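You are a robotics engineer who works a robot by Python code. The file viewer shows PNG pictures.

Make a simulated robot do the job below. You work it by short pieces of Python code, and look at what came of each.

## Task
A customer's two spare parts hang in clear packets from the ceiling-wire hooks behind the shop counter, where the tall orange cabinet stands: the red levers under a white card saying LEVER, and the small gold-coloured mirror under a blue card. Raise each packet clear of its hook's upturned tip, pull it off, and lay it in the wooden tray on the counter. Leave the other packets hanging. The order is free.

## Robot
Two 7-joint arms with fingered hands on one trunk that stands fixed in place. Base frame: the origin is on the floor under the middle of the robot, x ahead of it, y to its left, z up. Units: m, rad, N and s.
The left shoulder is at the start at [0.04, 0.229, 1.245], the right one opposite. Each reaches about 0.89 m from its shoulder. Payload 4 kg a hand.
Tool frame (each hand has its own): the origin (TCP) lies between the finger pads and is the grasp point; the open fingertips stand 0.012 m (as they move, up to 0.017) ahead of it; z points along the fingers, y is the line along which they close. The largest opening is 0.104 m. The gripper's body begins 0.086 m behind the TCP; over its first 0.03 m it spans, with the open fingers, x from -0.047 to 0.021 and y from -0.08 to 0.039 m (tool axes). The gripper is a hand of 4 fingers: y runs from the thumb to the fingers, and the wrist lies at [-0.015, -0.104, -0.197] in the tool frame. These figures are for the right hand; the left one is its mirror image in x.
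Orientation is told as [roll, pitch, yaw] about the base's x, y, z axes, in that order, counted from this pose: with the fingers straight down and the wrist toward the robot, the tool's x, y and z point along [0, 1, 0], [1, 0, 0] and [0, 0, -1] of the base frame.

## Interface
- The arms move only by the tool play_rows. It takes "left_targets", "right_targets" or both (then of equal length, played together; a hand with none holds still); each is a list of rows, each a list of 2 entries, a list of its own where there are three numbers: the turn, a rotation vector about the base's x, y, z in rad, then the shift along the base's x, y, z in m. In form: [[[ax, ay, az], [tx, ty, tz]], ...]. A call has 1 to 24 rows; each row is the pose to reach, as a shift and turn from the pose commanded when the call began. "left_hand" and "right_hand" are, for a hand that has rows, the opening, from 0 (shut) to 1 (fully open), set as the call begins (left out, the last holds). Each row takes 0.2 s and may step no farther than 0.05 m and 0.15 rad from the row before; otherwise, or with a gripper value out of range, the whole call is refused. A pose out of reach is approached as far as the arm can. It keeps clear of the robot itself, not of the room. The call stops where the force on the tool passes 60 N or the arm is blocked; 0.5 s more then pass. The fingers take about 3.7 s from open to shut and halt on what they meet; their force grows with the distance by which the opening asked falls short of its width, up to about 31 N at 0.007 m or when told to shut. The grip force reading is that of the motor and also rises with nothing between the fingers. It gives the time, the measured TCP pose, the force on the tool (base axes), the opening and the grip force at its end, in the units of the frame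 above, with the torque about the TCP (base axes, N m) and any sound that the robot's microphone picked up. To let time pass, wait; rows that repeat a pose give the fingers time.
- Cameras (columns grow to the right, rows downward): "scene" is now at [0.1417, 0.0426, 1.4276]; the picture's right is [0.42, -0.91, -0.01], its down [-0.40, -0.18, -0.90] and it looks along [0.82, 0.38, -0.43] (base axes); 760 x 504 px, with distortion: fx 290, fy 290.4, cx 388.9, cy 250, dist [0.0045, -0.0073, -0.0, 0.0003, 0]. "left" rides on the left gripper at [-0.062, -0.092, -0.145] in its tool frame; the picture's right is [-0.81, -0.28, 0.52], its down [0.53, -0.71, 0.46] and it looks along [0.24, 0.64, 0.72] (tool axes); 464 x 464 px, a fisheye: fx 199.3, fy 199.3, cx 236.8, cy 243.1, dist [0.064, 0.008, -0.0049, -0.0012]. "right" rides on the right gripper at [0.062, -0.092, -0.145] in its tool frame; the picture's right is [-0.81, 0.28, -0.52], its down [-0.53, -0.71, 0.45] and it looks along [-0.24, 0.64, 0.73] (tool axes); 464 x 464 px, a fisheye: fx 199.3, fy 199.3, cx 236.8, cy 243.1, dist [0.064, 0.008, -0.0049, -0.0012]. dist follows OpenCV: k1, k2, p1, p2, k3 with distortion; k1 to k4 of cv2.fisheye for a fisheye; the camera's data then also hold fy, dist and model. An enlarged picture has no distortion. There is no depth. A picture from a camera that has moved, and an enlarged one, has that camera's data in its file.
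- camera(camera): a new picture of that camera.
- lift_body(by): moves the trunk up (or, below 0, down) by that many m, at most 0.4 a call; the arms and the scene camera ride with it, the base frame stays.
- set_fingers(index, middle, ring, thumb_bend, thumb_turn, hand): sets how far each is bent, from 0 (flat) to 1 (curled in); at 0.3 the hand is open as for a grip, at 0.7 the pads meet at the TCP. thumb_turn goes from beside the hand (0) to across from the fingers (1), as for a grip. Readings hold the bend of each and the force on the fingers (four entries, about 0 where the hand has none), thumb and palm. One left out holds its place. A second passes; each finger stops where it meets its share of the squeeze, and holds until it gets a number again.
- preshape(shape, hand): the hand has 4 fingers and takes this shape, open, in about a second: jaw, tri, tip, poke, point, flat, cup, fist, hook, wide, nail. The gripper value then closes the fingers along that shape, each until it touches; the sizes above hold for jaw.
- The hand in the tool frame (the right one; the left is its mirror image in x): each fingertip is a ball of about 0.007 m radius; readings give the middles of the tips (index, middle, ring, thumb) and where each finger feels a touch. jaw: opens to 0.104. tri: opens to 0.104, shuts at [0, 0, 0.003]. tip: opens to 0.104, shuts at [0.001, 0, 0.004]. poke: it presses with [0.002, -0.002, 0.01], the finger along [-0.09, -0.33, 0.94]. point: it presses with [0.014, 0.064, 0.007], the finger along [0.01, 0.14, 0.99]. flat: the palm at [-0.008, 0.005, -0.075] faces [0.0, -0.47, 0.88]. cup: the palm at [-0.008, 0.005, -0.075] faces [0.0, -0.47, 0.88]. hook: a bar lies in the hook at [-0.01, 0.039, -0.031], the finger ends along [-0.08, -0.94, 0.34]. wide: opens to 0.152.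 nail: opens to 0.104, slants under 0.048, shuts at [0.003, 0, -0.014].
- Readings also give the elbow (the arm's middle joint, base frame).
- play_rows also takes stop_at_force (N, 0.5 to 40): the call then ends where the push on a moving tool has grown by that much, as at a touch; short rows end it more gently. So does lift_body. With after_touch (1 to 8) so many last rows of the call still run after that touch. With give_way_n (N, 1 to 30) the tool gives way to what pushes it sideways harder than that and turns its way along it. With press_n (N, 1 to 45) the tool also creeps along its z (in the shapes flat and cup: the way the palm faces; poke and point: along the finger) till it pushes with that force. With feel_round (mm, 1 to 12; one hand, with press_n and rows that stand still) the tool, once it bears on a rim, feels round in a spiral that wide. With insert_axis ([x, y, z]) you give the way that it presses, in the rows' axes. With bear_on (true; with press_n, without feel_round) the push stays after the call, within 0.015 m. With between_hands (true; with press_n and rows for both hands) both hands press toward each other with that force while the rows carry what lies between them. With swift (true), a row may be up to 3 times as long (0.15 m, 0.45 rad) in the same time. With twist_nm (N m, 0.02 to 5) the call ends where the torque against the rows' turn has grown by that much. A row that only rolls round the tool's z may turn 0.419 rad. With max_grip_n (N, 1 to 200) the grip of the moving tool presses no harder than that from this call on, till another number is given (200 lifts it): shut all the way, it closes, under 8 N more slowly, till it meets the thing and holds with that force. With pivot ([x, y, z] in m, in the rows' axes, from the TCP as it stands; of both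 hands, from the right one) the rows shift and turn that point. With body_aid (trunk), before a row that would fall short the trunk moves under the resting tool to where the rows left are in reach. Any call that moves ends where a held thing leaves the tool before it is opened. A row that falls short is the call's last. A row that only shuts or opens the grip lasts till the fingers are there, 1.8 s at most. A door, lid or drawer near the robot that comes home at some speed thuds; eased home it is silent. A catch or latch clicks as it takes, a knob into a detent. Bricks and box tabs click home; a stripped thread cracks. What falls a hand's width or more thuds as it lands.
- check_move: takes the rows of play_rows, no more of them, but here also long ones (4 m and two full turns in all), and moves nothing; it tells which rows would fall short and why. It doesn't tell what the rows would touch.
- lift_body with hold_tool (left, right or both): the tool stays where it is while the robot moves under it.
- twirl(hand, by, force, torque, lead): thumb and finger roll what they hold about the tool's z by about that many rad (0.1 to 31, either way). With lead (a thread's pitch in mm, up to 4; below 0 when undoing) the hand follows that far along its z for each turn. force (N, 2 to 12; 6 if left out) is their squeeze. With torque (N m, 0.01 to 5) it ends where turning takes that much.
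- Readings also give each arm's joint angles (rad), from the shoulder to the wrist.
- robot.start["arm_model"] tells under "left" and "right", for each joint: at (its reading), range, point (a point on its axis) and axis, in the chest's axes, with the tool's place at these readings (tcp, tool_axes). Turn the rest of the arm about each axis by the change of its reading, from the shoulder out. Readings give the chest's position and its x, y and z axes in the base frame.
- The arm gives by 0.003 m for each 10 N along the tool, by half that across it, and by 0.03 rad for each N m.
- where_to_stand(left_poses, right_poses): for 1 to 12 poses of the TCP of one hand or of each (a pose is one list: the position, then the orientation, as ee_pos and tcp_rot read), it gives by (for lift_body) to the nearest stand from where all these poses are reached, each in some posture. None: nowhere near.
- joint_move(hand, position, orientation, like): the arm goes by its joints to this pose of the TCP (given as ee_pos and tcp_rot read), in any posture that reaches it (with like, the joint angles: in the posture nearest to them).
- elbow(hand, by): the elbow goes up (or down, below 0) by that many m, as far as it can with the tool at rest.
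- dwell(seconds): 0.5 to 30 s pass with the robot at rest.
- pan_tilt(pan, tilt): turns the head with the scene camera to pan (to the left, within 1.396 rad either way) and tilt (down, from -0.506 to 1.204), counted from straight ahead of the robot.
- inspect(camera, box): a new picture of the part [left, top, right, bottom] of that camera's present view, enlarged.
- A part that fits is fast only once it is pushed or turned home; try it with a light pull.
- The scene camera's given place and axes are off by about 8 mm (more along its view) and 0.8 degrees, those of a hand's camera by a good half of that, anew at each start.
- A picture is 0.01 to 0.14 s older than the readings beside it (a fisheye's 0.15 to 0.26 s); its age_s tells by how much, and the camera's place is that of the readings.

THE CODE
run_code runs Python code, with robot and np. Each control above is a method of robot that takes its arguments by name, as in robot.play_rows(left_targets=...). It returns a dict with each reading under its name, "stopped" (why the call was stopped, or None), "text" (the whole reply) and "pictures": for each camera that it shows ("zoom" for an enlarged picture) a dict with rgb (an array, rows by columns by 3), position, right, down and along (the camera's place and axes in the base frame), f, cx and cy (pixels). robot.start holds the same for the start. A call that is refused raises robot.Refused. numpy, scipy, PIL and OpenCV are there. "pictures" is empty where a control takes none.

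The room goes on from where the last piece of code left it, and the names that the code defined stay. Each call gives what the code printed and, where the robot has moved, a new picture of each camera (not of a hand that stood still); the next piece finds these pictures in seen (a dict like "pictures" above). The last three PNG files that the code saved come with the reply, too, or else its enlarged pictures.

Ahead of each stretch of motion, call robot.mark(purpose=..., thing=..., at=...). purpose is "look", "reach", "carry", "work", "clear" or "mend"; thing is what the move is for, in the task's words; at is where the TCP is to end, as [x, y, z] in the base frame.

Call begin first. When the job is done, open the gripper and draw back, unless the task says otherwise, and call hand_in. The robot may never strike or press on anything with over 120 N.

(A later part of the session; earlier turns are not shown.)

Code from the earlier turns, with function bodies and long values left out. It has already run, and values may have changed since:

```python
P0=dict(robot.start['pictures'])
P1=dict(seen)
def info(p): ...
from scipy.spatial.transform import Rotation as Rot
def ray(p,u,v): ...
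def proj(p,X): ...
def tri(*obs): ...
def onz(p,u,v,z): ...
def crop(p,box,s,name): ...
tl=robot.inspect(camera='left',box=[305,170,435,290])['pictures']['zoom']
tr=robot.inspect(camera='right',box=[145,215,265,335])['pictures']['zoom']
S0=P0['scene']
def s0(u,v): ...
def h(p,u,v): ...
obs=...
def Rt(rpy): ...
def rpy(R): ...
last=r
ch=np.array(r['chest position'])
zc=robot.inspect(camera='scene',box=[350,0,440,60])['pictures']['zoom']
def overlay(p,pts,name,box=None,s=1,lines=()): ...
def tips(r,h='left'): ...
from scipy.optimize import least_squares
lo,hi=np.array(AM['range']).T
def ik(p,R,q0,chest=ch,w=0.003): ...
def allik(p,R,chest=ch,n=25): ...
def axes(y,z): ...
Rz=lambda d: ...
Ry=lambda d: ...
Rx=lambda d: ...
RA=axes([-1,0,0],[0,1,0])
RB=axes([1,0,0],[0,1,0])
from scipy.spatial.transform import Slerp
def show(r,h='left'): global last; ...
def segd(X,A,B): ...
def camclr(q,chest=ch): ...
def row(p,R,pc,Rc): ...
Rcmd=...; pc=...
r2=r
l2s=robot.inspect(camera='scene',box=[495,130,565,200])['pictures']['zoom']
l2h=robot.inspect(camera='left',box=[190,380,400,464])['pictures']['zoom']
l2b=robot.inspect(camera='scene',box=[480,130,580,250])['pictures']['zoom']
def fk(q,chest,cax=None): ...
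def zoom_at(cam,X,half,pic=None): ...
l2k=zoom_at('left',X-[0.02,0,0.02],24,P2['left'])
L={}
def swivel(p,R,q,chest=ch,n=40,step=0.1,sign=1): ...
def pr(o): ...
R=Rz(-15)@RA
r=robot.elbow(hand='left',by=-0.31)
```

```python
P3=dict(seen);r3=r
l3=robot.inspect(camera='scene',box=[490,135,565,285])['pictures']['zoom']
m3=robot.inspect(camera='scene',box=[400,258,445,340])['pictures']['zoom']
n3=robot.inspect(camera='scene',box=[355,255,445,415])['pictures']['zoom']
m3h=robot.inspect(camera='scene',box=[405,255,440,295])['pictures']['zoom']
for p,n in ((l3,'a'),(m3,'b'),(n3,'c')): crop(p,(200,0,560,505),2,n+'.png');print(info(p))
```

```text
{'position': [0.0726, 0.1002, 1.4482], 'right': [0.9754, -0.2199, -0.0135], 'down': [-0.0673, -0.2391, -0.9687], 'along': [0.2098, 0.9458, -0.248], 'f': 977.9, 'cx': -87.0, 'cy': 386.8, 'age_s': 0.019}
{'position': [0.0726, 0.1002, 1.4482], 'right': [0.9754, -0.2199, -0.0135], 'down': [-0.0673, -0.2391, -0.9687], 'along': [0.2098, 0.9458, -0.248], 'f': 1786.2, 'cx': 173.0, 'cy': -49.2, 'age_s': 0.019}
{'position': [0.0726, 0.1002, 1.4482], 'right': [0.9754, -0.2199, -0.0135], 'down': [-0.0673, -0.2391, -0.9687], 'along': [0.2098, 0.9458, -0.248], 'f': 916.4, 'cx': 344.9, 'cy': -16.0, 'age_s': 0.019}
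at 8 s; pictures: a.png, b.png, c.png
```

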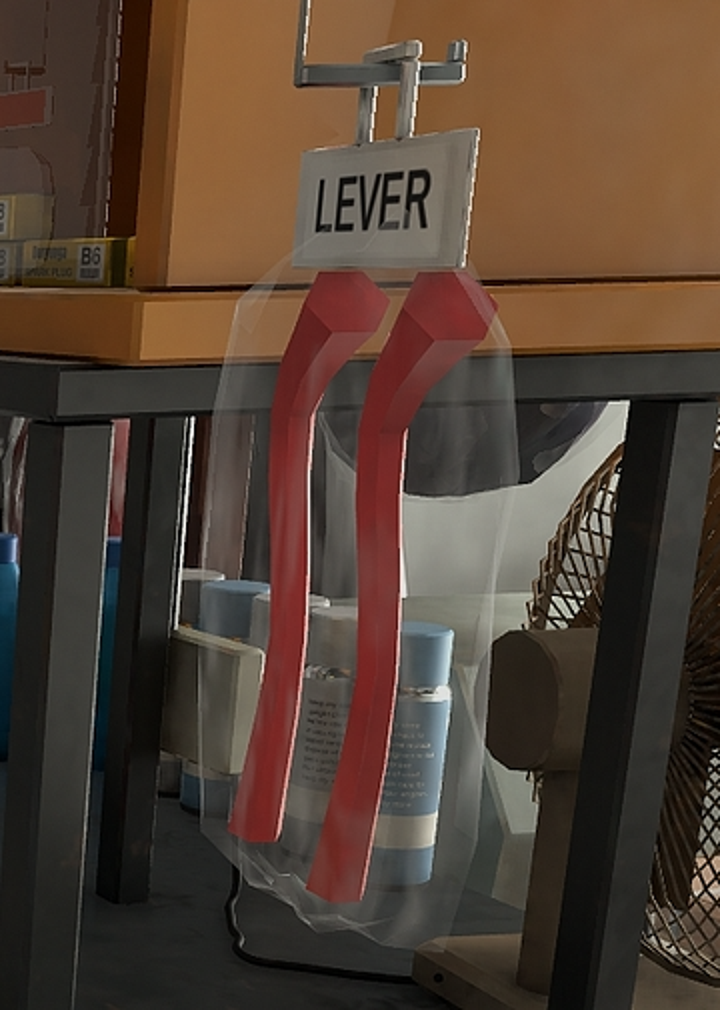

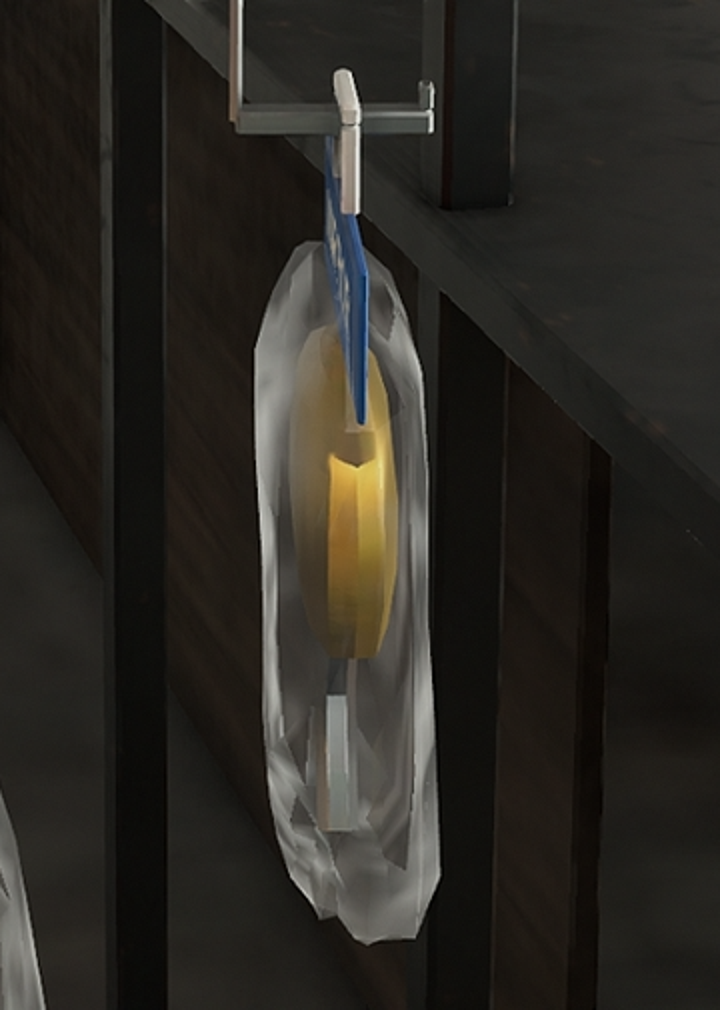

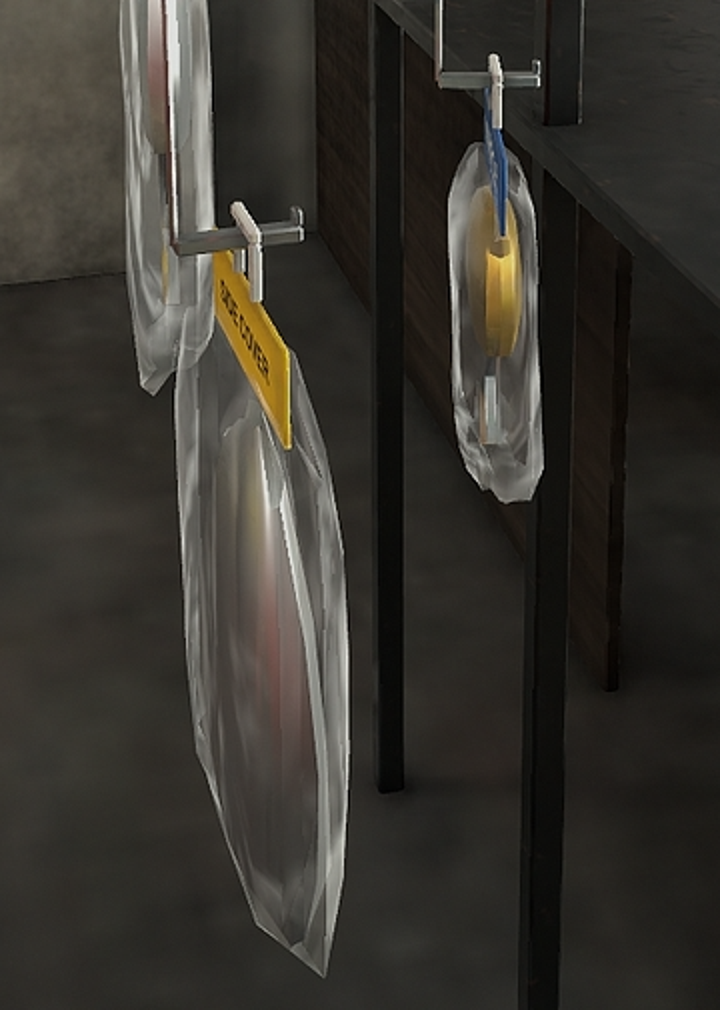

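```python
from scipy.interpolate import CubicSpline, PchipInterpolator
def plan(wps,n=None,ds=0.035,da=0.11,ease=True):
    """smooth path from commanded pose through waypoints (p,R)"""
    Ps=np.array([pc]+[w[0] for w in wps]);Rs=[Rcmd]+[w[1] for w in wps]
    d=[max(np.linalg.norm(Ps[i+1]-Ps[i])/ds,Rot.from_matrix(Rs[i+1]@Rs[i].T).magnitude()/da,1e-3) for i in range(len(wps))]
    s=np.r_[0,np.cumsum(d)]
    if n is None: n=max(2,int(np.ceil(s[-1]*1.15))+1)
    t=np.linspace(0,1,n+1)[1:]
    if ease: t=0.5*t+0.5*(3*t**2-2*t**3)
    f=PchipInterpolator(s,Ps);sl=Slerp(s,Rot.from_matrix(Rs))
    return [(f(min(x*s[-1],s[-1])),sl(min(x*s[-1],s[-1])).as_matrix()) for x in t]
def rows(path): return [row(p,R,pc,Rcmd) for p,R in path]
def sim(path,every=2,q=None,chest=None):
    q=np.array(last['left_joint angles'] if q is None else q);chest=np.array(last['chest position'] if chest is None else chest)
    for i,(p,R) in enumerate(path):
        q,e=ik(p,R,q,chest);c=fk(q,chest)[2]
        if i%every==every-1 or i==len(path)-1: print(i,np.round(p,3),np.round(q,2),'el',np.round(c[3],2),'wr',np.round(c[5],2),round(camclr(q,chest),3),round(e,4))
    return q
def play(path,**kw):
    global pc,Rcmd,last
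    for i in range(0,len(path),24):
        seg=path[i:i+24]
        r=robot.play_rows(left_targets=rows(seg),**kw);last=r
        if r['stopped']:
            pc,Rcmd=np.array(r['left_ee_pos']),Rt(r['left_tcp_rot']);break
        pc,Rcmd=np.array(seg[-1][0]),seg[-1][1]
    return r
def boxl(C,Rb,hx,hy,z0,z1):
    V=[C+Rb@np.array([a*hx,b*hy,0])+[0,0,z] for z in(z0,z1) for a,b in((1,1),(1,-1),(-1,-1),(-1,1))]
    return [(V[i],V[(i+1)%4]) for i in range(4)]+[(V[4+i],V[4+(i+1)%4]) for i in range(4)]+[(V[i],V[i+4]) for i in range(4)]
LC=np.array([.4815,.631,0]);RL=Rz(-14.5);ln,lw=RL[:,0],RL[:,1]
overlay(l3,[],'a.png',None,1.5,boxl(LC,RL,.022,.065,1.245,1.45))
overlay(l2h,[],'b.png',None,2,boxl(LC,RL,.022,.065,1.245,1.45))
pre=LC-0.115*lw+0.008*ln+[0,0,1.348];Rpre=Rz(-9)@Rx(12)@RB
mid=np.array([0.50,0.455,1.343])
path=plan([(mid,Rz(-12)@Rx(9)@Ry(-4)@RB),(pre,Rpre)],n=9)
q=sim(path,1)
for p,R in path: print('thumb in packet frame',np.round(RL.T@(p+R@[0,-.06,.002]-LC),3))
print(robot.check_move(left_targets=rows(path))['text'])
```

```text
0 [0.584 0.374 1.342] [ 0.81  0.22 -0.09  2.19 -0.41 -1.38 -1.16] el [0.32 0.3  1.03] wr [0.4  0.24 1.33] 0.064 0.0
1 [0.567 0.387 1.342] [ 0.8   0.24 -0.08  2.23 -0.43 -1.41 -1.19] el [0.31 0.31 1.03] wr [0.39 0.25 1.33] 0.062 0.0
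2 [0.548 0.404 1.342] [ 0.78  0.28 -0.07  2.27 -0.45 -1.44 -1.23] el [0.31 0.32 1.03] wr [0.38 0.26 1.33] 0.059 0.0
3 [0.528 0.423 1.342] [ 0.75  0.32 -0.04  2.3  -0.46 -1.46 -1.27] el [0.3  0.34 1.02] wr [0.37 0.27 1.32] 0.057 0.0
4 [0.509 0.444 1.343] [ 0.73  0.37 -0.01  2.33 -0.47 -1.48 -1.3 ] el [0.29 0.35 1.02] wr [0.36 0.28 1.32] 0.056 0.0
5 [0.492 0.465 1.343] [ 0.7   0.41  0.03  2.36 -0.45 -1.48 -1.34] el [0.28 0.37 1.02] wr [0.35 0.29 1.32] 0.056 0.0
6 [0.478 0.486 1.345] [ 0.67  0.46  0.09  2.38 -0.4  -1.49 -1.37] el [0.27 0.38 1.02] wr [0.34 0.31 1.32] 0.056 0.0
7 [0.468 0.504 1.347] [ 0.65  0.49  0.15  2.38 -0.35 -1.48 -1.39] el [0.26 0.4  1.02] wr [0.33 0.33 1.32] 0.057 0.0
8 [0.46  0.518 1.348] [ 0.63  0.52  0.19  2.38 -0.32 -1.47 -1.41] el [0.25 0.4  1.02] wr [0.33 0.34 1.32] 0.057 0.0
thumb in packet frame [ 0.107 -0.209  1.33 ]
thumb in packet frame [ 0.086 -0.203  1.332]
thumb in packet frame [ 0.062 -0.195  1.334]
thumb in packet frame [ 0.038 -0.184  1.336]
thumb in packet frame [ 0.014 -0.172  1.338]
thumb in packet frame [-0.008 -0.158  1.34 ]
thumb in packet frame [-0.027 -0.143  1.343]
thumb in packet frame [-0.042 -0.129  1.346]
thumb in packet frame [-0.052 -0.119  1.348]
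every row is in reach
left fingertips at the last pose, as now bent (base frame): [[0.518, 0.513, 1.343], [0.519, 0.51, 1.36], [0.519, 0.503, 1.375], [0.402, 0.529, 1.348]]
at 8 s; pictures: scene, a.png, b.png
```

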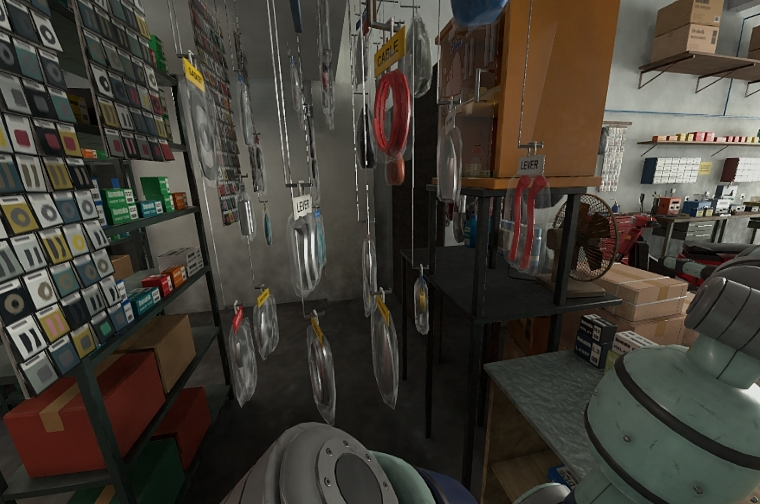

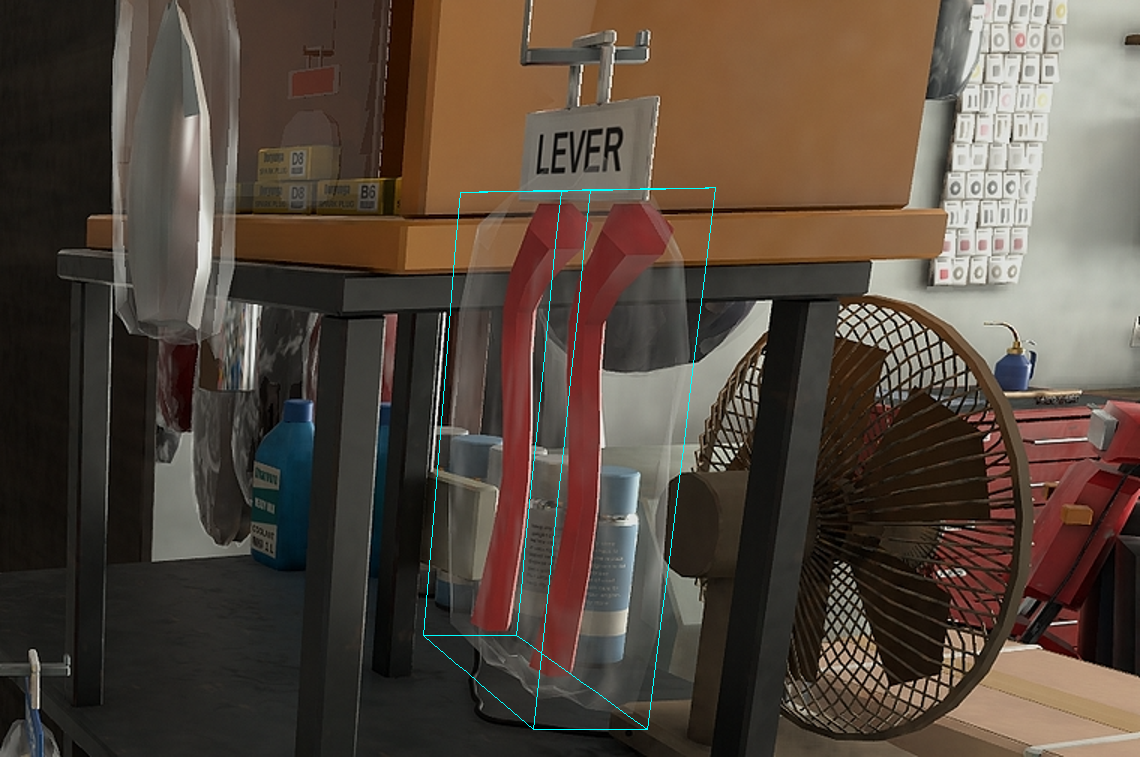

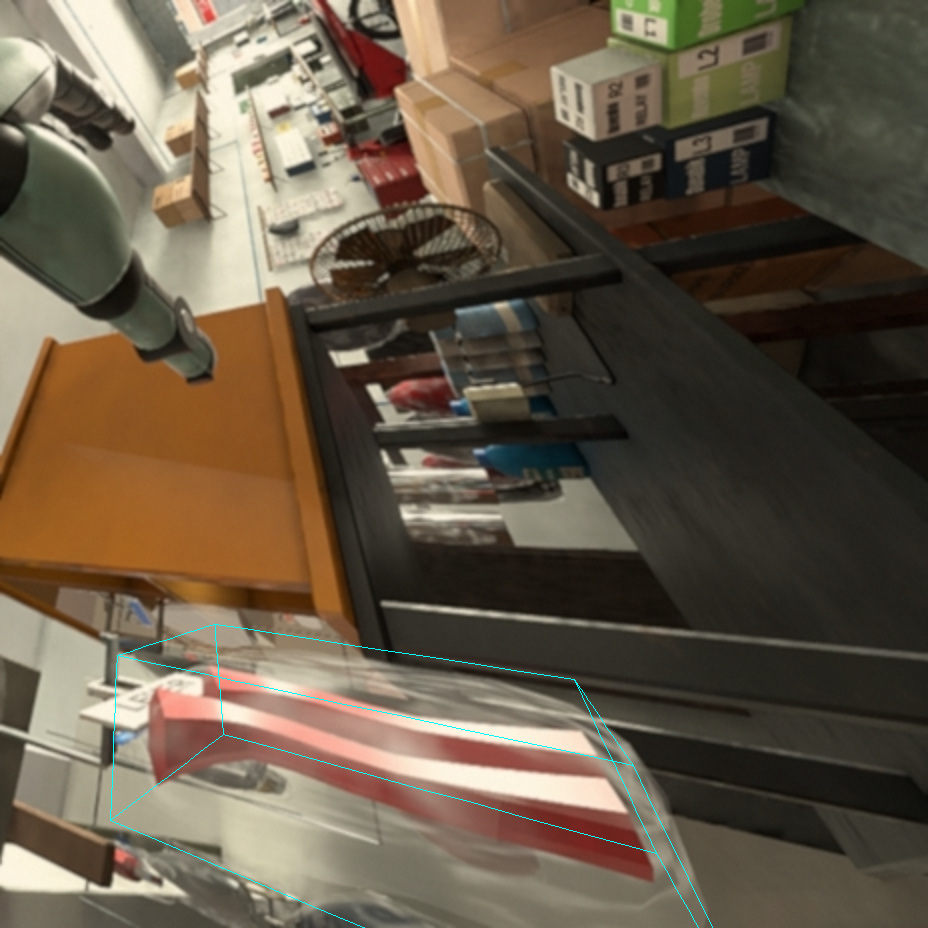

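```python
PSI=16
pre=LC-0.105*lw+0.006*ln+[0,0,1.328];Rpre=Rz(-10)@Rx(PSI)@RB
mid=np.array([0.505,0.455,1.326])
path=plan([(mid,Rz(-14)@Rx(13)@Ry(-4)@RB),(pre,Rpre)],n=9)
q=sim(path,2)
robot.mark(purpose="reach",thing="the packet of red levers",at=pre.tolist())
r=play(path);show(r)
```

```text
1 [0.567 0.389 1.335] [ 0.76  0.26 -0.08  2.24 -0.43 -1.37 -1.19] el [0.31 0.31 1.02] wr [0.39 0.25 1.32] 0.065 0.0
3 [0.528 0.427 1.328] [ 0.66  0.35 -0.03  2.32 -0.45 -1.37 -1.25] el [0.28 0.35 1.01] wr [0.37 0.27 1.3 ] 0.064 0.0
5 [0.493 0.472 1.326] [ 0.57  0.46  0.07  2.38 -0.42 -1.35 -1.3 ] el [0.24 0.38 1.  ] wr [0.35 0.31 1.29] 0.065 0.0
7 [0.468 0.514 1.327] [ 0.49  0.53  0.2   2.4  -0.33 -1.33 -1.34] el [0.22 0.41 1.  ] wr [0.33 0.34 1.29] 0.067 0.0
8 [0.461 0.528 1.328] [ 0.47  0.56  0.25  2.39 -0.3  -1.32 -1.35] el [0.21 0.42 1.  ] wr [0.32 0.36 1.29] 0.067 0.0
stopped: None
time 10.4
left_ee_pos [0.461, 0.5274, 1.3256]
left_tcp_rot [1.853, 0.004, -0.173]
left_contact_force [0.3, -1.2, 0.9]
left_torque [-0.04, -0.01, 0.01]
left_opening 0.1036
left_gripper_force 0.1
left_shape jaw
left_bend [0.3, 0.3, 0.3, 0.3, 0.97]
left_finger forces [0.0, 0.0, 0.0, 0.1, 0.0, 0.0]
left_fingertips [[-0.0063, 0.058, 0.0027], [0.0113, 0.0597, 0.0041], [0.0275, 0.0595, 0.0003], [0.0005, -0.0597, 0.002]]
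left_joint angles [0.463, 0.571, 0.243, 2.395, -0.305, -1.326, -1.337]
left_elbow [0.1964, 0.42, 1.0025]
left joints allow a turn about the tool's z of [0.873, -6.109]
trunk travel left (down, up) [-0.45, 0.057]
chest position [0.0164, 0.0004, 1.2443]
head pan, tilt [1.349, 0.248]
at 10 s; pictures: scene, left
```

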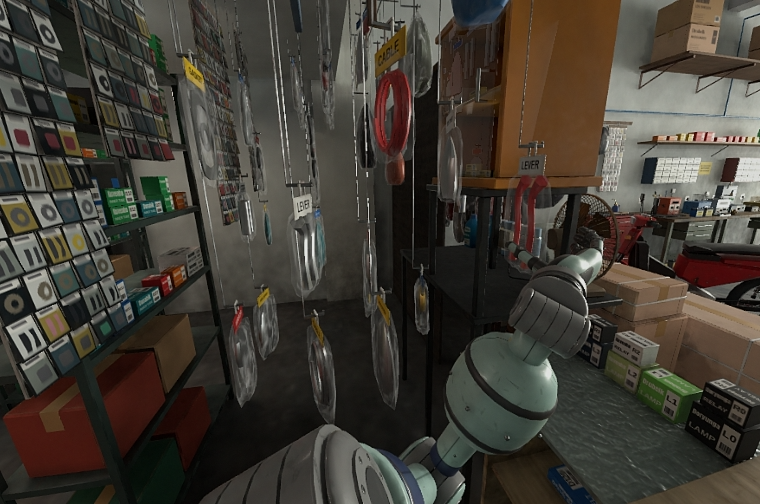

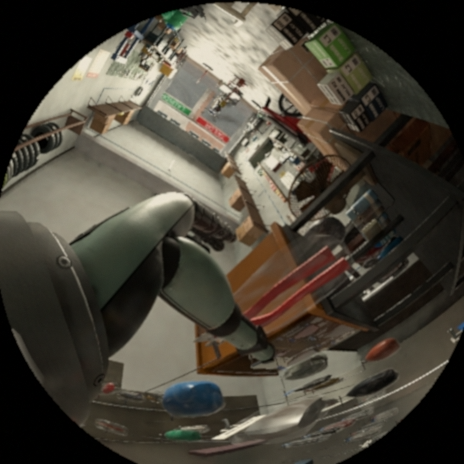

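```python
P4=dict(seen);r4=r
l4=robot.inspect(camera='left',box=[190,215,370,395])['pictures']['zoom']
overlay(l4,[v[0] for v in L.values()]+tips(r)+[np.array([0.479,0.6228,1.253]),np.array([0.4937,0.6821,1.2533])],'a.png',None,2,boxl(LC,RL,.02,.06,1.245,1.45))
m4=robot.inspect(camera='left',box=[424,305,464,355])['pictures']['zoom'];crop(m4,(0,0,464,464),2,'b.png')
l4s=robot.inspect(camera='scene',box=[470,135,620,300])['pictures']['zoom']
overlay(l4s,tips(r),'c.png',None,1.5)
```

```text
at 10 s; pictures: a.png, b.png, c.png
```

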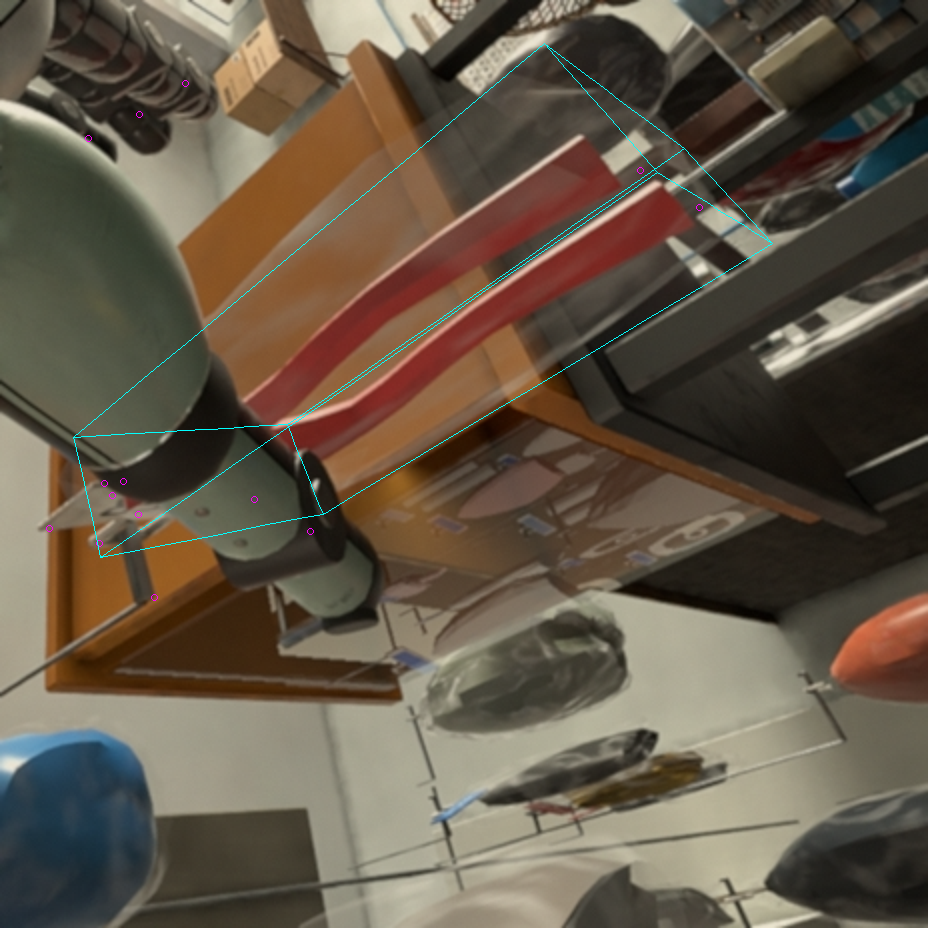

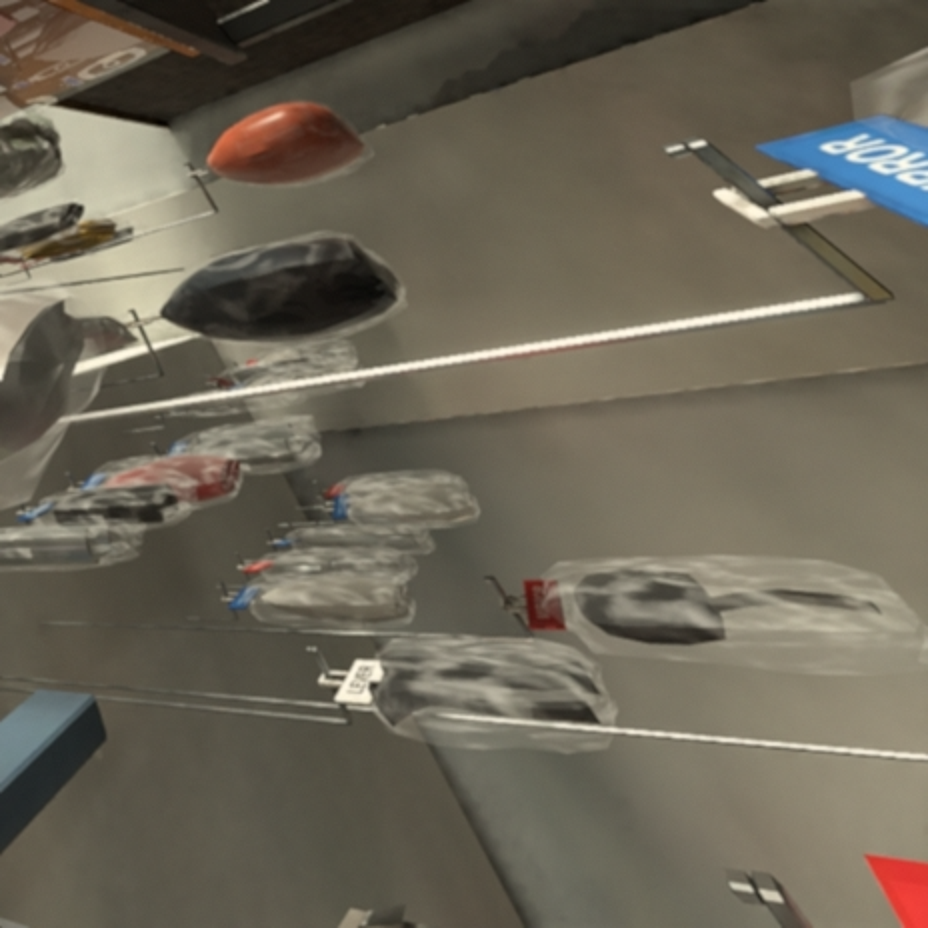

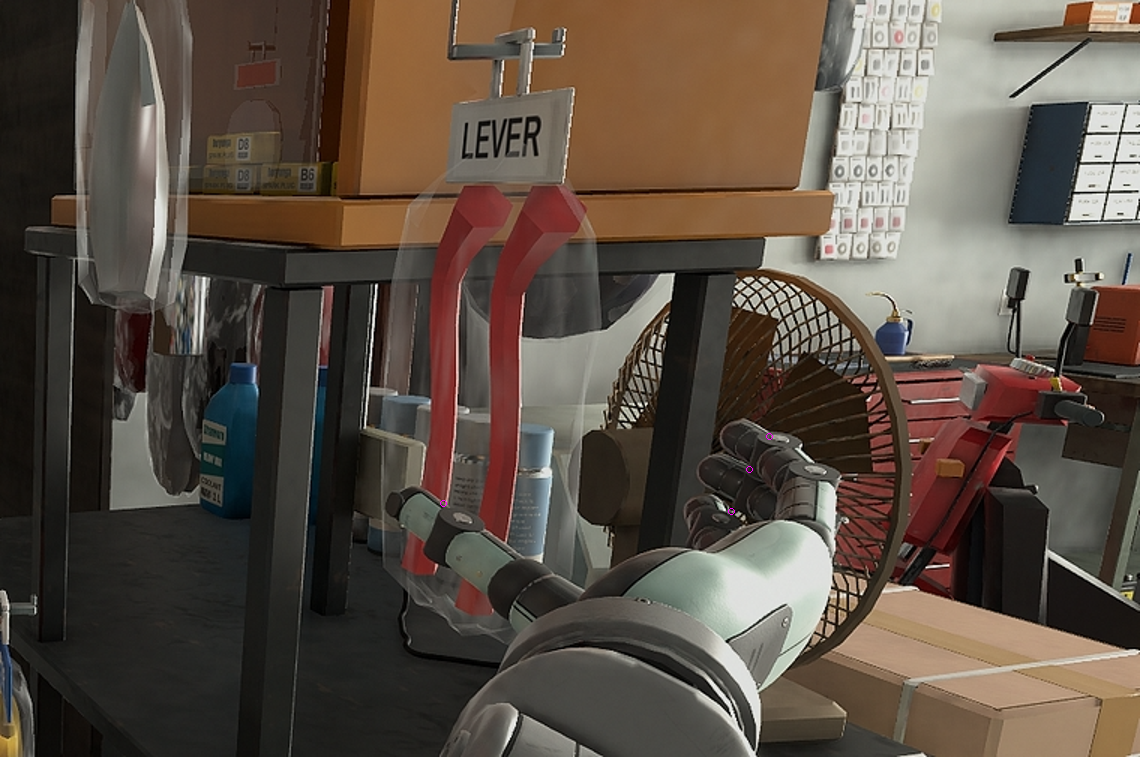

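```python
def c2(p,u,v): return (p,200+u/2-.25,v/2-.25)
def k15(p,u,v): return (p,u/1.5-.17,v/1.5-.17)
def s3(u,v): return (S0,310+u/3-.33,v/3-.33)
S,Lc,Rr='s','l','r'
F={k:[(c,o) for c,o in zip('slr',v)] for k,v in obs.items()}
F.update({
'L tip':[(S,(l2s,470,77)),(Lc,h(l2k,325,270))],
'L barend':[(S,(l2s,475,110)),(Lc,h(l2k,386,262))],
'L wire':[(S,(l2s,302,112)),(Lc,h(l2h,107,762)),(Lc,h(l4,146,600))],
'L cnt':[(S,(l2s,490,170)),(Lc,h(l2k,221,675)),(Lc,h(l4,41,527))],
'L cnb':[(S,(l2s,476,318)),(Lc,h(l2k,510,758))],
'L cft':[(S,(l2s,306,194)),(Lc,h(l2k,718,472))],
'L loop':[(S,(l2s,423,77)),(Lc,h(l2k,258,545)),(Lc,h(l4,92,543))],
'L nb':[(S,(S0,20+522/3,70+418/3)),(S,c2(l3,335,897)),(Lc,h(l2h,630,825)),(Lc,h(l4,603,163))],
'L fb':[(S,(S0,20+487/3,70+401/3)),(S,c2(l3,255,836)),(Lc,h(l2h,600,770)),(Lc,h(l4,675,203))],
'M wire':[(S,c2(m3,237,120)),(Lc,h(m4,878,296))],
'M tip':[(S,c2(m3,426,83)),(Lc,h(m4,671,150))],
'M barend':[(S,c2(m3,431,120)),(Lc,h(m4,697,145))],
'M loopfar':[(S,c2(m3,342,72)),(Lc,h(m4,717,192))],
'cab base R':[(S,(l2b,685,196)),(Lc,h(l2h,266,290)),(Lc,h(l4,350,48)),(S,(S0,260,109.5))],
'cab base L':[(S,(l2b,232,203)),(Lc,h(l2h,318,613)),(Lc,h(l4,507,405))],
'table R':[(S,(S0,312,218)),(S,(P1['scene'],621,300)),(Lc,h(l2h,487,150))],
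})
def tipz(rr,hd,i): 
    R=Rt(rr[hd+'_tcp_rot']);return tips(rr,hd)[i],R[:,2]
KN=[(S,s3(92,228),tipz(robot.start,'left',3)),(S,s3(180,250),tipz(robot.start,'left',2)),(S,s3(211,258),tipz(robot.start,'left',1)),(S,s3(243,254),tipz(robot.start,'left',0)),
(S,s3(775,206),tipz(robot.start,'right',0)),(S,s3(836,208),tipz(robot.start,'right',1)),(S,s3(908,190),tipz(robot.start,'right',2)),
(S,k15(l4s,405,505),tipz(r4,'left',3)),(S,k15(l4s,738,436),tipz(r4,'left',2)),(S,k15(l4s,716,470),tipz(r4,'left',1)),
(Rr,h(P0['right'],251,231),tipz(robot.start,'left',0)),(Rr,h(P0['right'],233,222),tipz(robot.start,'left',1)),(Rr,h(P0['right'],90,305),tipz(robot.start,'left',3)),
(Lc,h(P0['left'],461,473),tipz(robot.start,'left',0)),(Lc,h(P0['left'],436,491),tipz(robot.start,'left',1)),
(Rr,h(P0['right'],485,472),tipz(robot.start,'right',0)),(Rr,h(P0['right'],509,489),tipz(robot.start,'right',1))]
def corr(p,x):
    A=np.c_[p['right'],p['down'],p['along']];A2=A@Rot.from_rotvec(x[3:]).as_matrix()
    d=dict(p);d.update(position=np.array(p['position'])+A@x[:3],right=A2[:,0],down=A2[:,1],along=A2[:,2]);return d
def BA():
    global CX,X3
    names=list(F);x0=np.r_[np.zeros(19),np.concatenate([tri(*[o for c,o in F[k]])[0] for k in names])]
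    ci={'s':0,'l':6,'r':12};sg=np.r_[.006,.006,.009,[.01]*3,[.0035]*3,[.006]*3,[.0035]*3,[.006]*3,.005]
    def ang(c,o,X,x):
        O,d=ray(corr(o[0],x[ci[c]:ci[c]+6]),o[1],o[2]);v=X-O;return np.cross(d,v/np.linalg.norm(v))
    def f(x):
        res=[x[:19]/sg]
        for i,k in enumerate(names):
            for c,o in F[k]: res.append(ang(c,o,x[19+3*i:22+3*i],x)/.0025)
        for c,o,(X,z) in KN: res.append(ang(c,o,X+z*x[18],x)/.007)
        return np.concatenate(res)
    s=least_squares(f,x0,loss='soft_l1',x_scale=0.01);x=s.x
    CX={c:x[i:i+6] for c,i in ci.items()};X3={k:x[19+3*i:22+3*i] for i,k in enumerate(names)}
    print({c:np.round(v,4) for c,v in CX.items()},x[18])
    for k in names: print(k,np.round(X3[k],4),[round(float(np.linalg.norm(ang(c,o,X3[k],x))),4) for c,o in F[k]])
    print([round(float(np.linalg.norm(ang(c,o,X+z*x[18],x))),4) for c,o,(X,z) in KN])
BA()
```

```text
{'s': array([ 0.0155, -0.0054,  0.0032, -0.0038, -0.0065,  0.0024]), 'l': array([-0.0038, -0.0025,  0.0073,  0.0015,  0.0011,  0.0089]), 'r': array([ 0.0039, -0.0006,  0.0002,  0.0027, -0.0012, -0.0008])} -8.311807268330778e-05
FL [0.957  0.0064 0.8807] [0.0018, 0.0006, 0.001]
NL [0.7348 0.0941 0.879 ] [0.001, 0.0004, 0.0007]
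NR [ 0.6106 -0.2098  0.8873] [0.0002, 0.001, 0.0009]
FR [ 0.8358 -0.3007  0.883 ] [0.0003, 0.0003]
L tip [0.5042 0.6159 1.5091] [0.0008, 0.0005]
L barend [0.5059 0.6159 1.5001] [0.0007, 0.0004]
L wire [0.4628 0.6293 1.5011] [0.0012, 0.0008, 0.0009]
L cnt [0.4747 0.5703 1.482 ] [0.0009, 0.0025, 0.0021]
L cnb [0.4741 0.5687 1.4465] [0.0013, 0.0007]
L cft [0.4999 0.6749 1.4823] [0.0003, 0.0002]
L loop [0.4838 0.6092 1.5079] [0.0004, 0.0018, 0.0015]
L nb [0.4828 0.605  1.2604] [0.0011, 0.0033, 0.0031, 0.003]
L fb [0.4973 0.6653 1.2606] [0.0012, 0.0012, 0.0013, 0.0018]
M wire [0.3211 0.8651 1.1912] [0.0006, 0.0003]
M tip [0.3643 0.8576 1.1981] [0.0017, 0.0008]
M barend [0.3637 0.8512 1.1916] [0.0009, 0.0005]
M loopfar [0.3508 0.8766 1.1973] [0.0002, 0.0001]
cab base R [0.9477 0.8786 1.4324] [0.0004, 0.0033, 0.0072, 0.0012]
cab base L [0.5664 0.8695 1.4346] [0.0009, 0.0038, 0.0017]
table R [1.1871 0.9272 0.967 ] [0.0012, 0.0023, 0.002]
[0.0024, 0.004, 0.0037, 0.0042, 0.0012, 0.0012, 0.0006, 0.0084, 0.0066, 0.0071, 0.0015, 0.0015, 0.0022, 0.0065, 0.0039, 0.0031, 0.0005]
at 10 s; pictures: none, as the robot has not moved
```

```python
LC=np.array([.487,.6225,0])
g=LC-0.02*lw+[0,0,1.358];Rg=Rz(-14.5)@Rx(PSI)@RB
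path=plan([(g,Rg)],n=6)
q=sim(path,3)
robot.mark(purpose="reach",thing="the packet of red levers",at=g.tolist())
r=play(path,left_hand=0.72)
print(r['stopped'],r['left_ee_pos'],r['left_contact_force'],r['left_opening'],r['left_finger forces'],r['left_elbow'])
if not r['stopped']:
    r=play([(g,Rg)],left_hand=0.0,max_grip_n=18);show(r)
```

```text
2 [0.472 0.565 1.343] [ 0.48  0.64  0.34  2.3  -0.15 -1.24 -1.35] el [0.2  0.44 1.02] wr [0.33 0.4  1.3 ] 0.072 0.0
5 [0.482 0.603 1.358] [ 0.49  0.71  0.41  2.19 -0.   -1.16 -1.38] el [0.2  0.46 1.03] wr [0.33 0.44 1.32] 0.077 0.0
None [0.4818, 0.6026, 1.3589] [0.7, 0.3, -0.4] 0.0732 [0.0, 0.0, 0.1, 0.1, 0.0, 0.0] [0.1811, 0.4656, 1.0356]
stopped: None
time 14.4
left_ee_pos [0.4817, 0.6033, 1.3576]
left_tcp_rot [1.853, 0.004, -0.25]
left_contact_force [1.8, 0.3, 0.3]
left_mean force [0.19, -0.05, 0.06]
left_torque [0.02, 0.01, -0.01]
left_opening 0.0291
left_gripper_force 17.9
left_shape jaw
left_bend [0.6, 0.59, 0.59, 0.57, 1.0]
left_finger forces [8.9, 5.4, 2.6, 0.0, 16.5, 0.1]
left_fingertips [[-0.0066, 0.0191, 0.0037], [0.0112, 0.0209, 0.0051], [0.0277, 0.0208, 0.0012], [-0.0013, -0.0254, 0.0032]]
left_touch [[-0.0066, 0.0158, 0.0039], [0.0113, 0.0159, 0.0031], [0.028, 0.016, 0.0005], [-0.0007, -0.0199, 0.0034]]
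left_joint angles [0.482, 0.723, 0.405, 2.197, -0.007, -1.157, -1.361]
left_elbow [0.1817, 0.4642, 1.0376]
left joints allow a turn about the tool's z of [1.222, -5.934]
trunk travel left (down, up) [-0.45, 0.057]
chest position [0.0169, 0.0001, 1.2443]
head pan, tilt [1.349, 0.248]
at 14 s; pictures: scene, left
```

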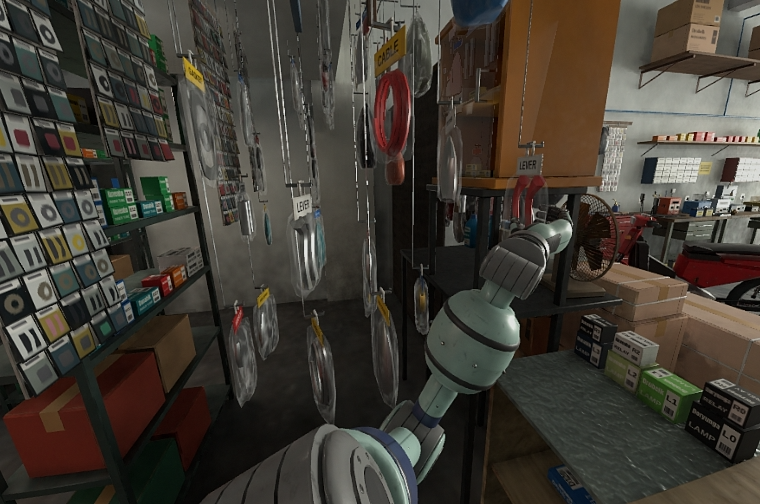

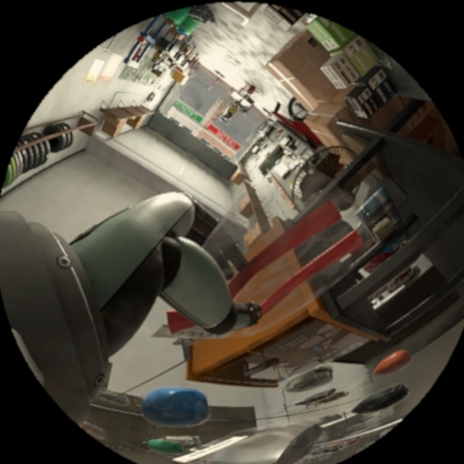

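```python
l5=robot.inspect(camera='scene',box=[505,130,555,180])['pictures']['zoom']
r5=r;P5=dict(seen)
up=pc+[0,0,0.011]
robot.mark(purpose="work",thing="raise the red lever packet clear of its hook's tip",at=up.tolist())
r=play(plan([(up,Rcmd)],n=3),stop_at_force=8);show(r)
l6=robot.inspect(camera='scene',box=[505,130,555,180])['pictures']['zoom']
l6h=robot.inspect(camera='left',box=[150,300,215,365])['pictures']['zoom']
```

```text
stopped: None
time 15.5
left_ee_pos [0.4832, 0.6022, 1.3696]
left_tcp_rot [1.852, 0.003, -0.248]
left_contact_force [-0.2, -0.3, -1.7]
left_torque [-0.02, 0.02, -0.03]
left_opening 0.0289
left_gripper_force 17.7
left_shape jaw
left_bend [0.6, 0.6, 0.6, 0.57, 1.0]
left_finger forces [10.1, 4.8, 2.7, 0.0, 17.7, 0.0]
left_fingertips [[-0.0066, 0.0191, 0.0037], [0.0112, 0.0209, 0.0051], [0.0272, 0.0205, 0.0013], [-0.0018, -0.0251, 0.0024]]
left_touch [[-0.0055, 0.0159, 0.0046], [0.0097, 0.0157, 0.0041], [0.0269, 0.0146, 0.0012], [-0.0023, -0.02, 0.0025]]
left_joint angles [0.52, 0.742, 0.389, 2.185, 0.003, -1.18, -1.363]
left_elbow [0.1858, 0.4683, 1.0461]
left joints allow a turn about the tool's z of [1.222, -5.934]
trunk travel left (down, up) [-0.45, 0.057]
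chest position [0.0168, 0.0004, 1.2443]
head pan, tilt [1.349, 0.248]
at 16 s; pictures: scene, left, 112_zoom.png, 114_zoom.png, 115_zoom.png
```

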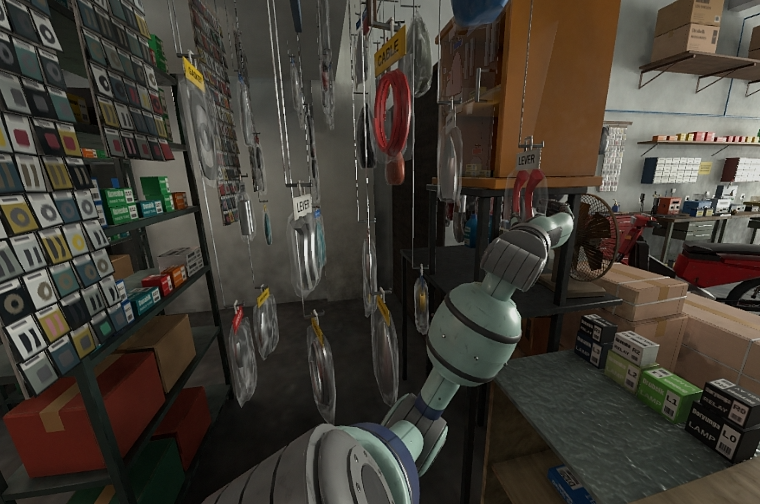

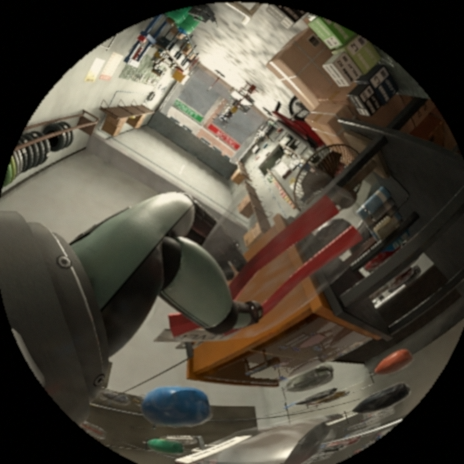

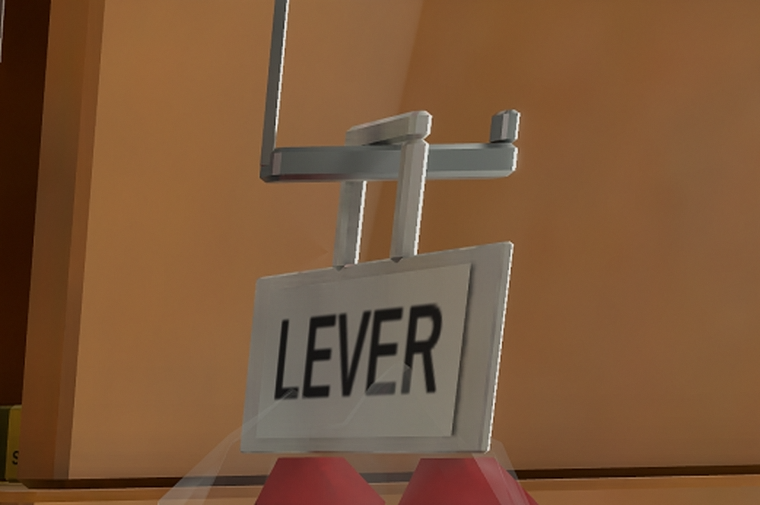

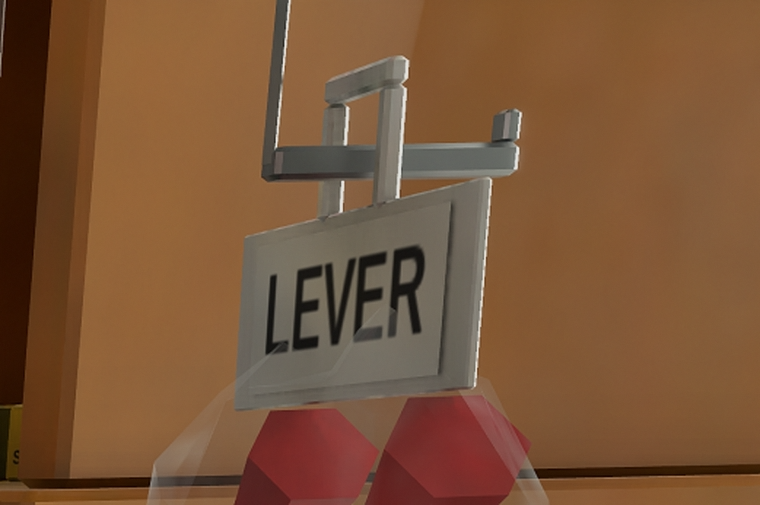

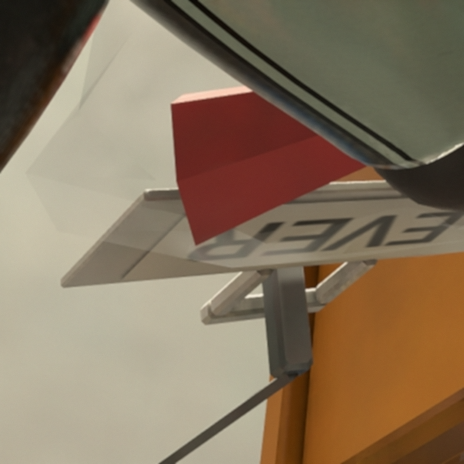

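```python
hd=Rz(-15.5)[:,0]
off=pc+0.052*hd+[0,0,0.0015]
robot.mark(purpose="work",thing="pull the red lever packet off its hook",at=off.tolist())
r=play(plan([(off,Rcmd)],n=10,ease=False),stop_at_force=4);show(r)
l7=robot.inspect(camera='scene',box=[505,125,585,185])['pictures']['zoom']
```

```text
stopped: None
time 18.3
left_ee_pos [0.5327, 0.5885, 1.3706]
left_tcp_rot [1.851, 0.004, -0.256]
left_contact_force [-0.7, -0.9, -2.2]
left_torque [-0.04, 0.03, 0.04]
left_opening 0.0289
left_gripper_force 18.0
left_shape jaw
left_bend [0.6, 0.6, 0.6, 0.56, 1.0]
left_finger forces [8.8, 4.8, 3.5, 0.1, 17.1, 0.0]
left_fingertips [[-0.0066, 0.0191, 0.0037], [0.0112, 0.0209, 0.0051], [0.0269, 0.021, -0.0001], [-0.0006, -0.0248, 0.003]]
left_touch [[-0.0058, 0.0158, 0.0036], [0.0105, 0.0156, 0.0031], [0.0282, 0.016, 0.0006], [-0.0011, -0.0198, 0.0031]]
left_joint angles [0.651, 0.695, 0.23, 2.066, -0.099, -1.14, -1.34]
left_elbow [0.2212, 0.4536, 1.0577]
left joints allow a turn about the tool's z of [2.094, -5.934]
trunk travel left (down, up) [-0.45, 0.057]
chest position [0.0173, 0.0002, 1.2428]
head pan, tilt [1.349, 0.248]
at 18 s; pictures: scene, left, 118_zoom.png
```

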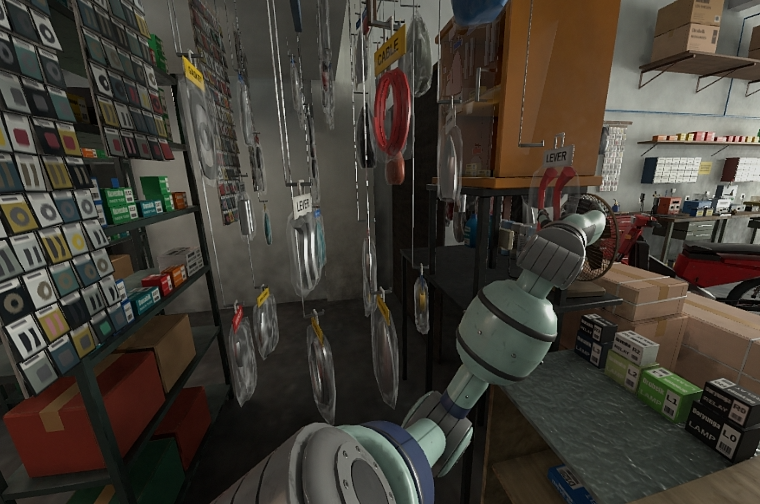

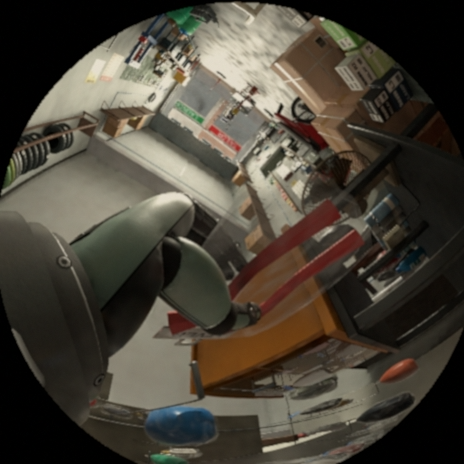

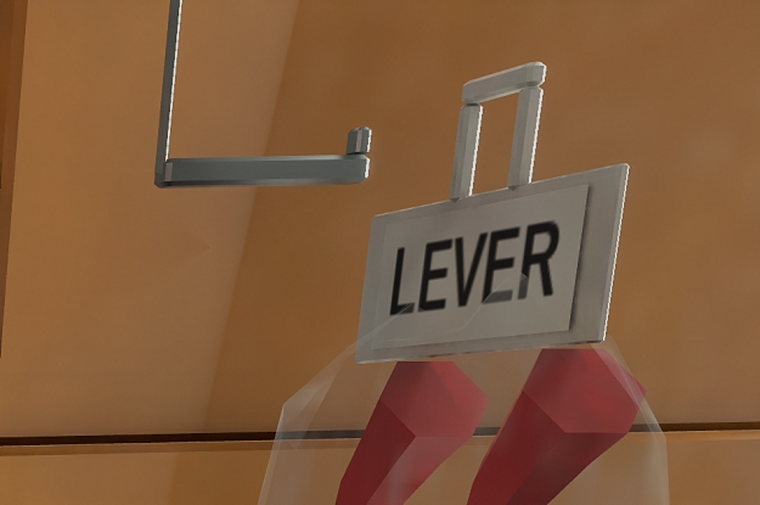

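```python
r7=r;P7=dict(seen)
l7h=robot.inspect(camera='left',box=[290,170,400,280])['pictures']['zoom'];crop(l7h,(0,0,464,464),2,'a.png')
cs=lambda p:corr(p,CX['s']);cl=lambda p:corr(p,CX['l']);cr=lambda p:corr(p,CX['r'])
C4=np.array([X3[k] for k in('FL','NL','NR','FR')]);TC=np.r_[C4.mean(0)[:2],0];RT=Rz(-21.8);eu,ev,ez=RT.T
print(np.round((C4-TC)@RT,3))
for z in(0.845,0.85,0.855):print(z,proj(cr(tr),[*X3['FL'][:2],z])*2,proj(cl(tl),[*X3['FR'][:2],z])*2)
a=onz(cs(m3),*c2(m3,365,273)[1:],1.173);b=onz(cl(m4),*h(m4,760,147)[1:],1.173);b2=onz(cs(m3),*c2(m3,328,130)[1:],1.173)
print('mirror card',a,b,b2,tri(c2(cs(m3),328,135),h(cl(m4),760,147)))
def Rplace(al,Rpk_in_tool,flip=False):
    a=np.radians(al);n=np.sin(a)*eu+np.cos(a)*ez;w=np.cos(a)*eu-np.sin(a)*ez
    return np.c_[n,w,ev]@Rpk_in_tool.T
Rin=(Rx(18)@RB).T
for dz in(0.2,0.25):
  for u in(0,0.01,0.02,0.03):
    p=TC+u*eu-0.005*ev+0.917*ez
    q,e=ik(p,Rplace(42,Rin),np.array([1.2,-.3,0,.5,0,-.3,0]),ch-[0,0,dz]);print(dz,u,np.round(q,2),round(e,4))
```

```text
[[ 0.12   0.165  0.881]
 [-0.119  0.164  0.879]
 [-0.122 -0.164  0.887]
 [ 0.121 -0.165  0.883]]
0.845 [446.84568245 147.14484416] [517.40733099 310.01742562]
0.85 [449.59731466 143.59549254] [518.48505097 305.97753553]
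0.855 [452.36996476 140.01902978] [519.5741546 301.8949732]
mirror card [0.33360292 0.80817057 1.173     ] [0.35960251 0.90164576 1.173     ] [0.35736988 0.90603853 1.173     ] (array([0.3591, 0.9097, 1.1712]), [0.0009, 0.0009])
0.2 0 [ 0.88 -0.4  -0.37  1.08 -0.71 -0.64  0.46] 0.0001
0.2 0.01 [ 0.92 -0.4  -0.37  1.01 -0.73 -0.62  0.51] 0.0001
0.2 0.02 [ 0.97 -0.4  -0.38  0.93 -0.75 -0.6   0.57] 0.0001
0.2 0.03 [ 1.02 -0.4  -0.39  0.84 -0.78 -0.58  0.64] 0.0001
0.25 0 [ 0.96 -0.4  -0.37  1.11 -0.61 -0.74  0.39] 0.0001
0.25 0.01 [ 1.   -0.4  -0.38  1.04 -0.63 -0.71  0.43] 0.0001
0.25 0.02 [ 1.04 -0.4  -0.38  0.96 -0.64 -0.69  0.48] 0.0001
0.25 0.03 [ 1.09 -0.4  -0.39  0.88 -0.66 -0.66  0.54] 0.0001
at 18 s; pictures: a.png
```

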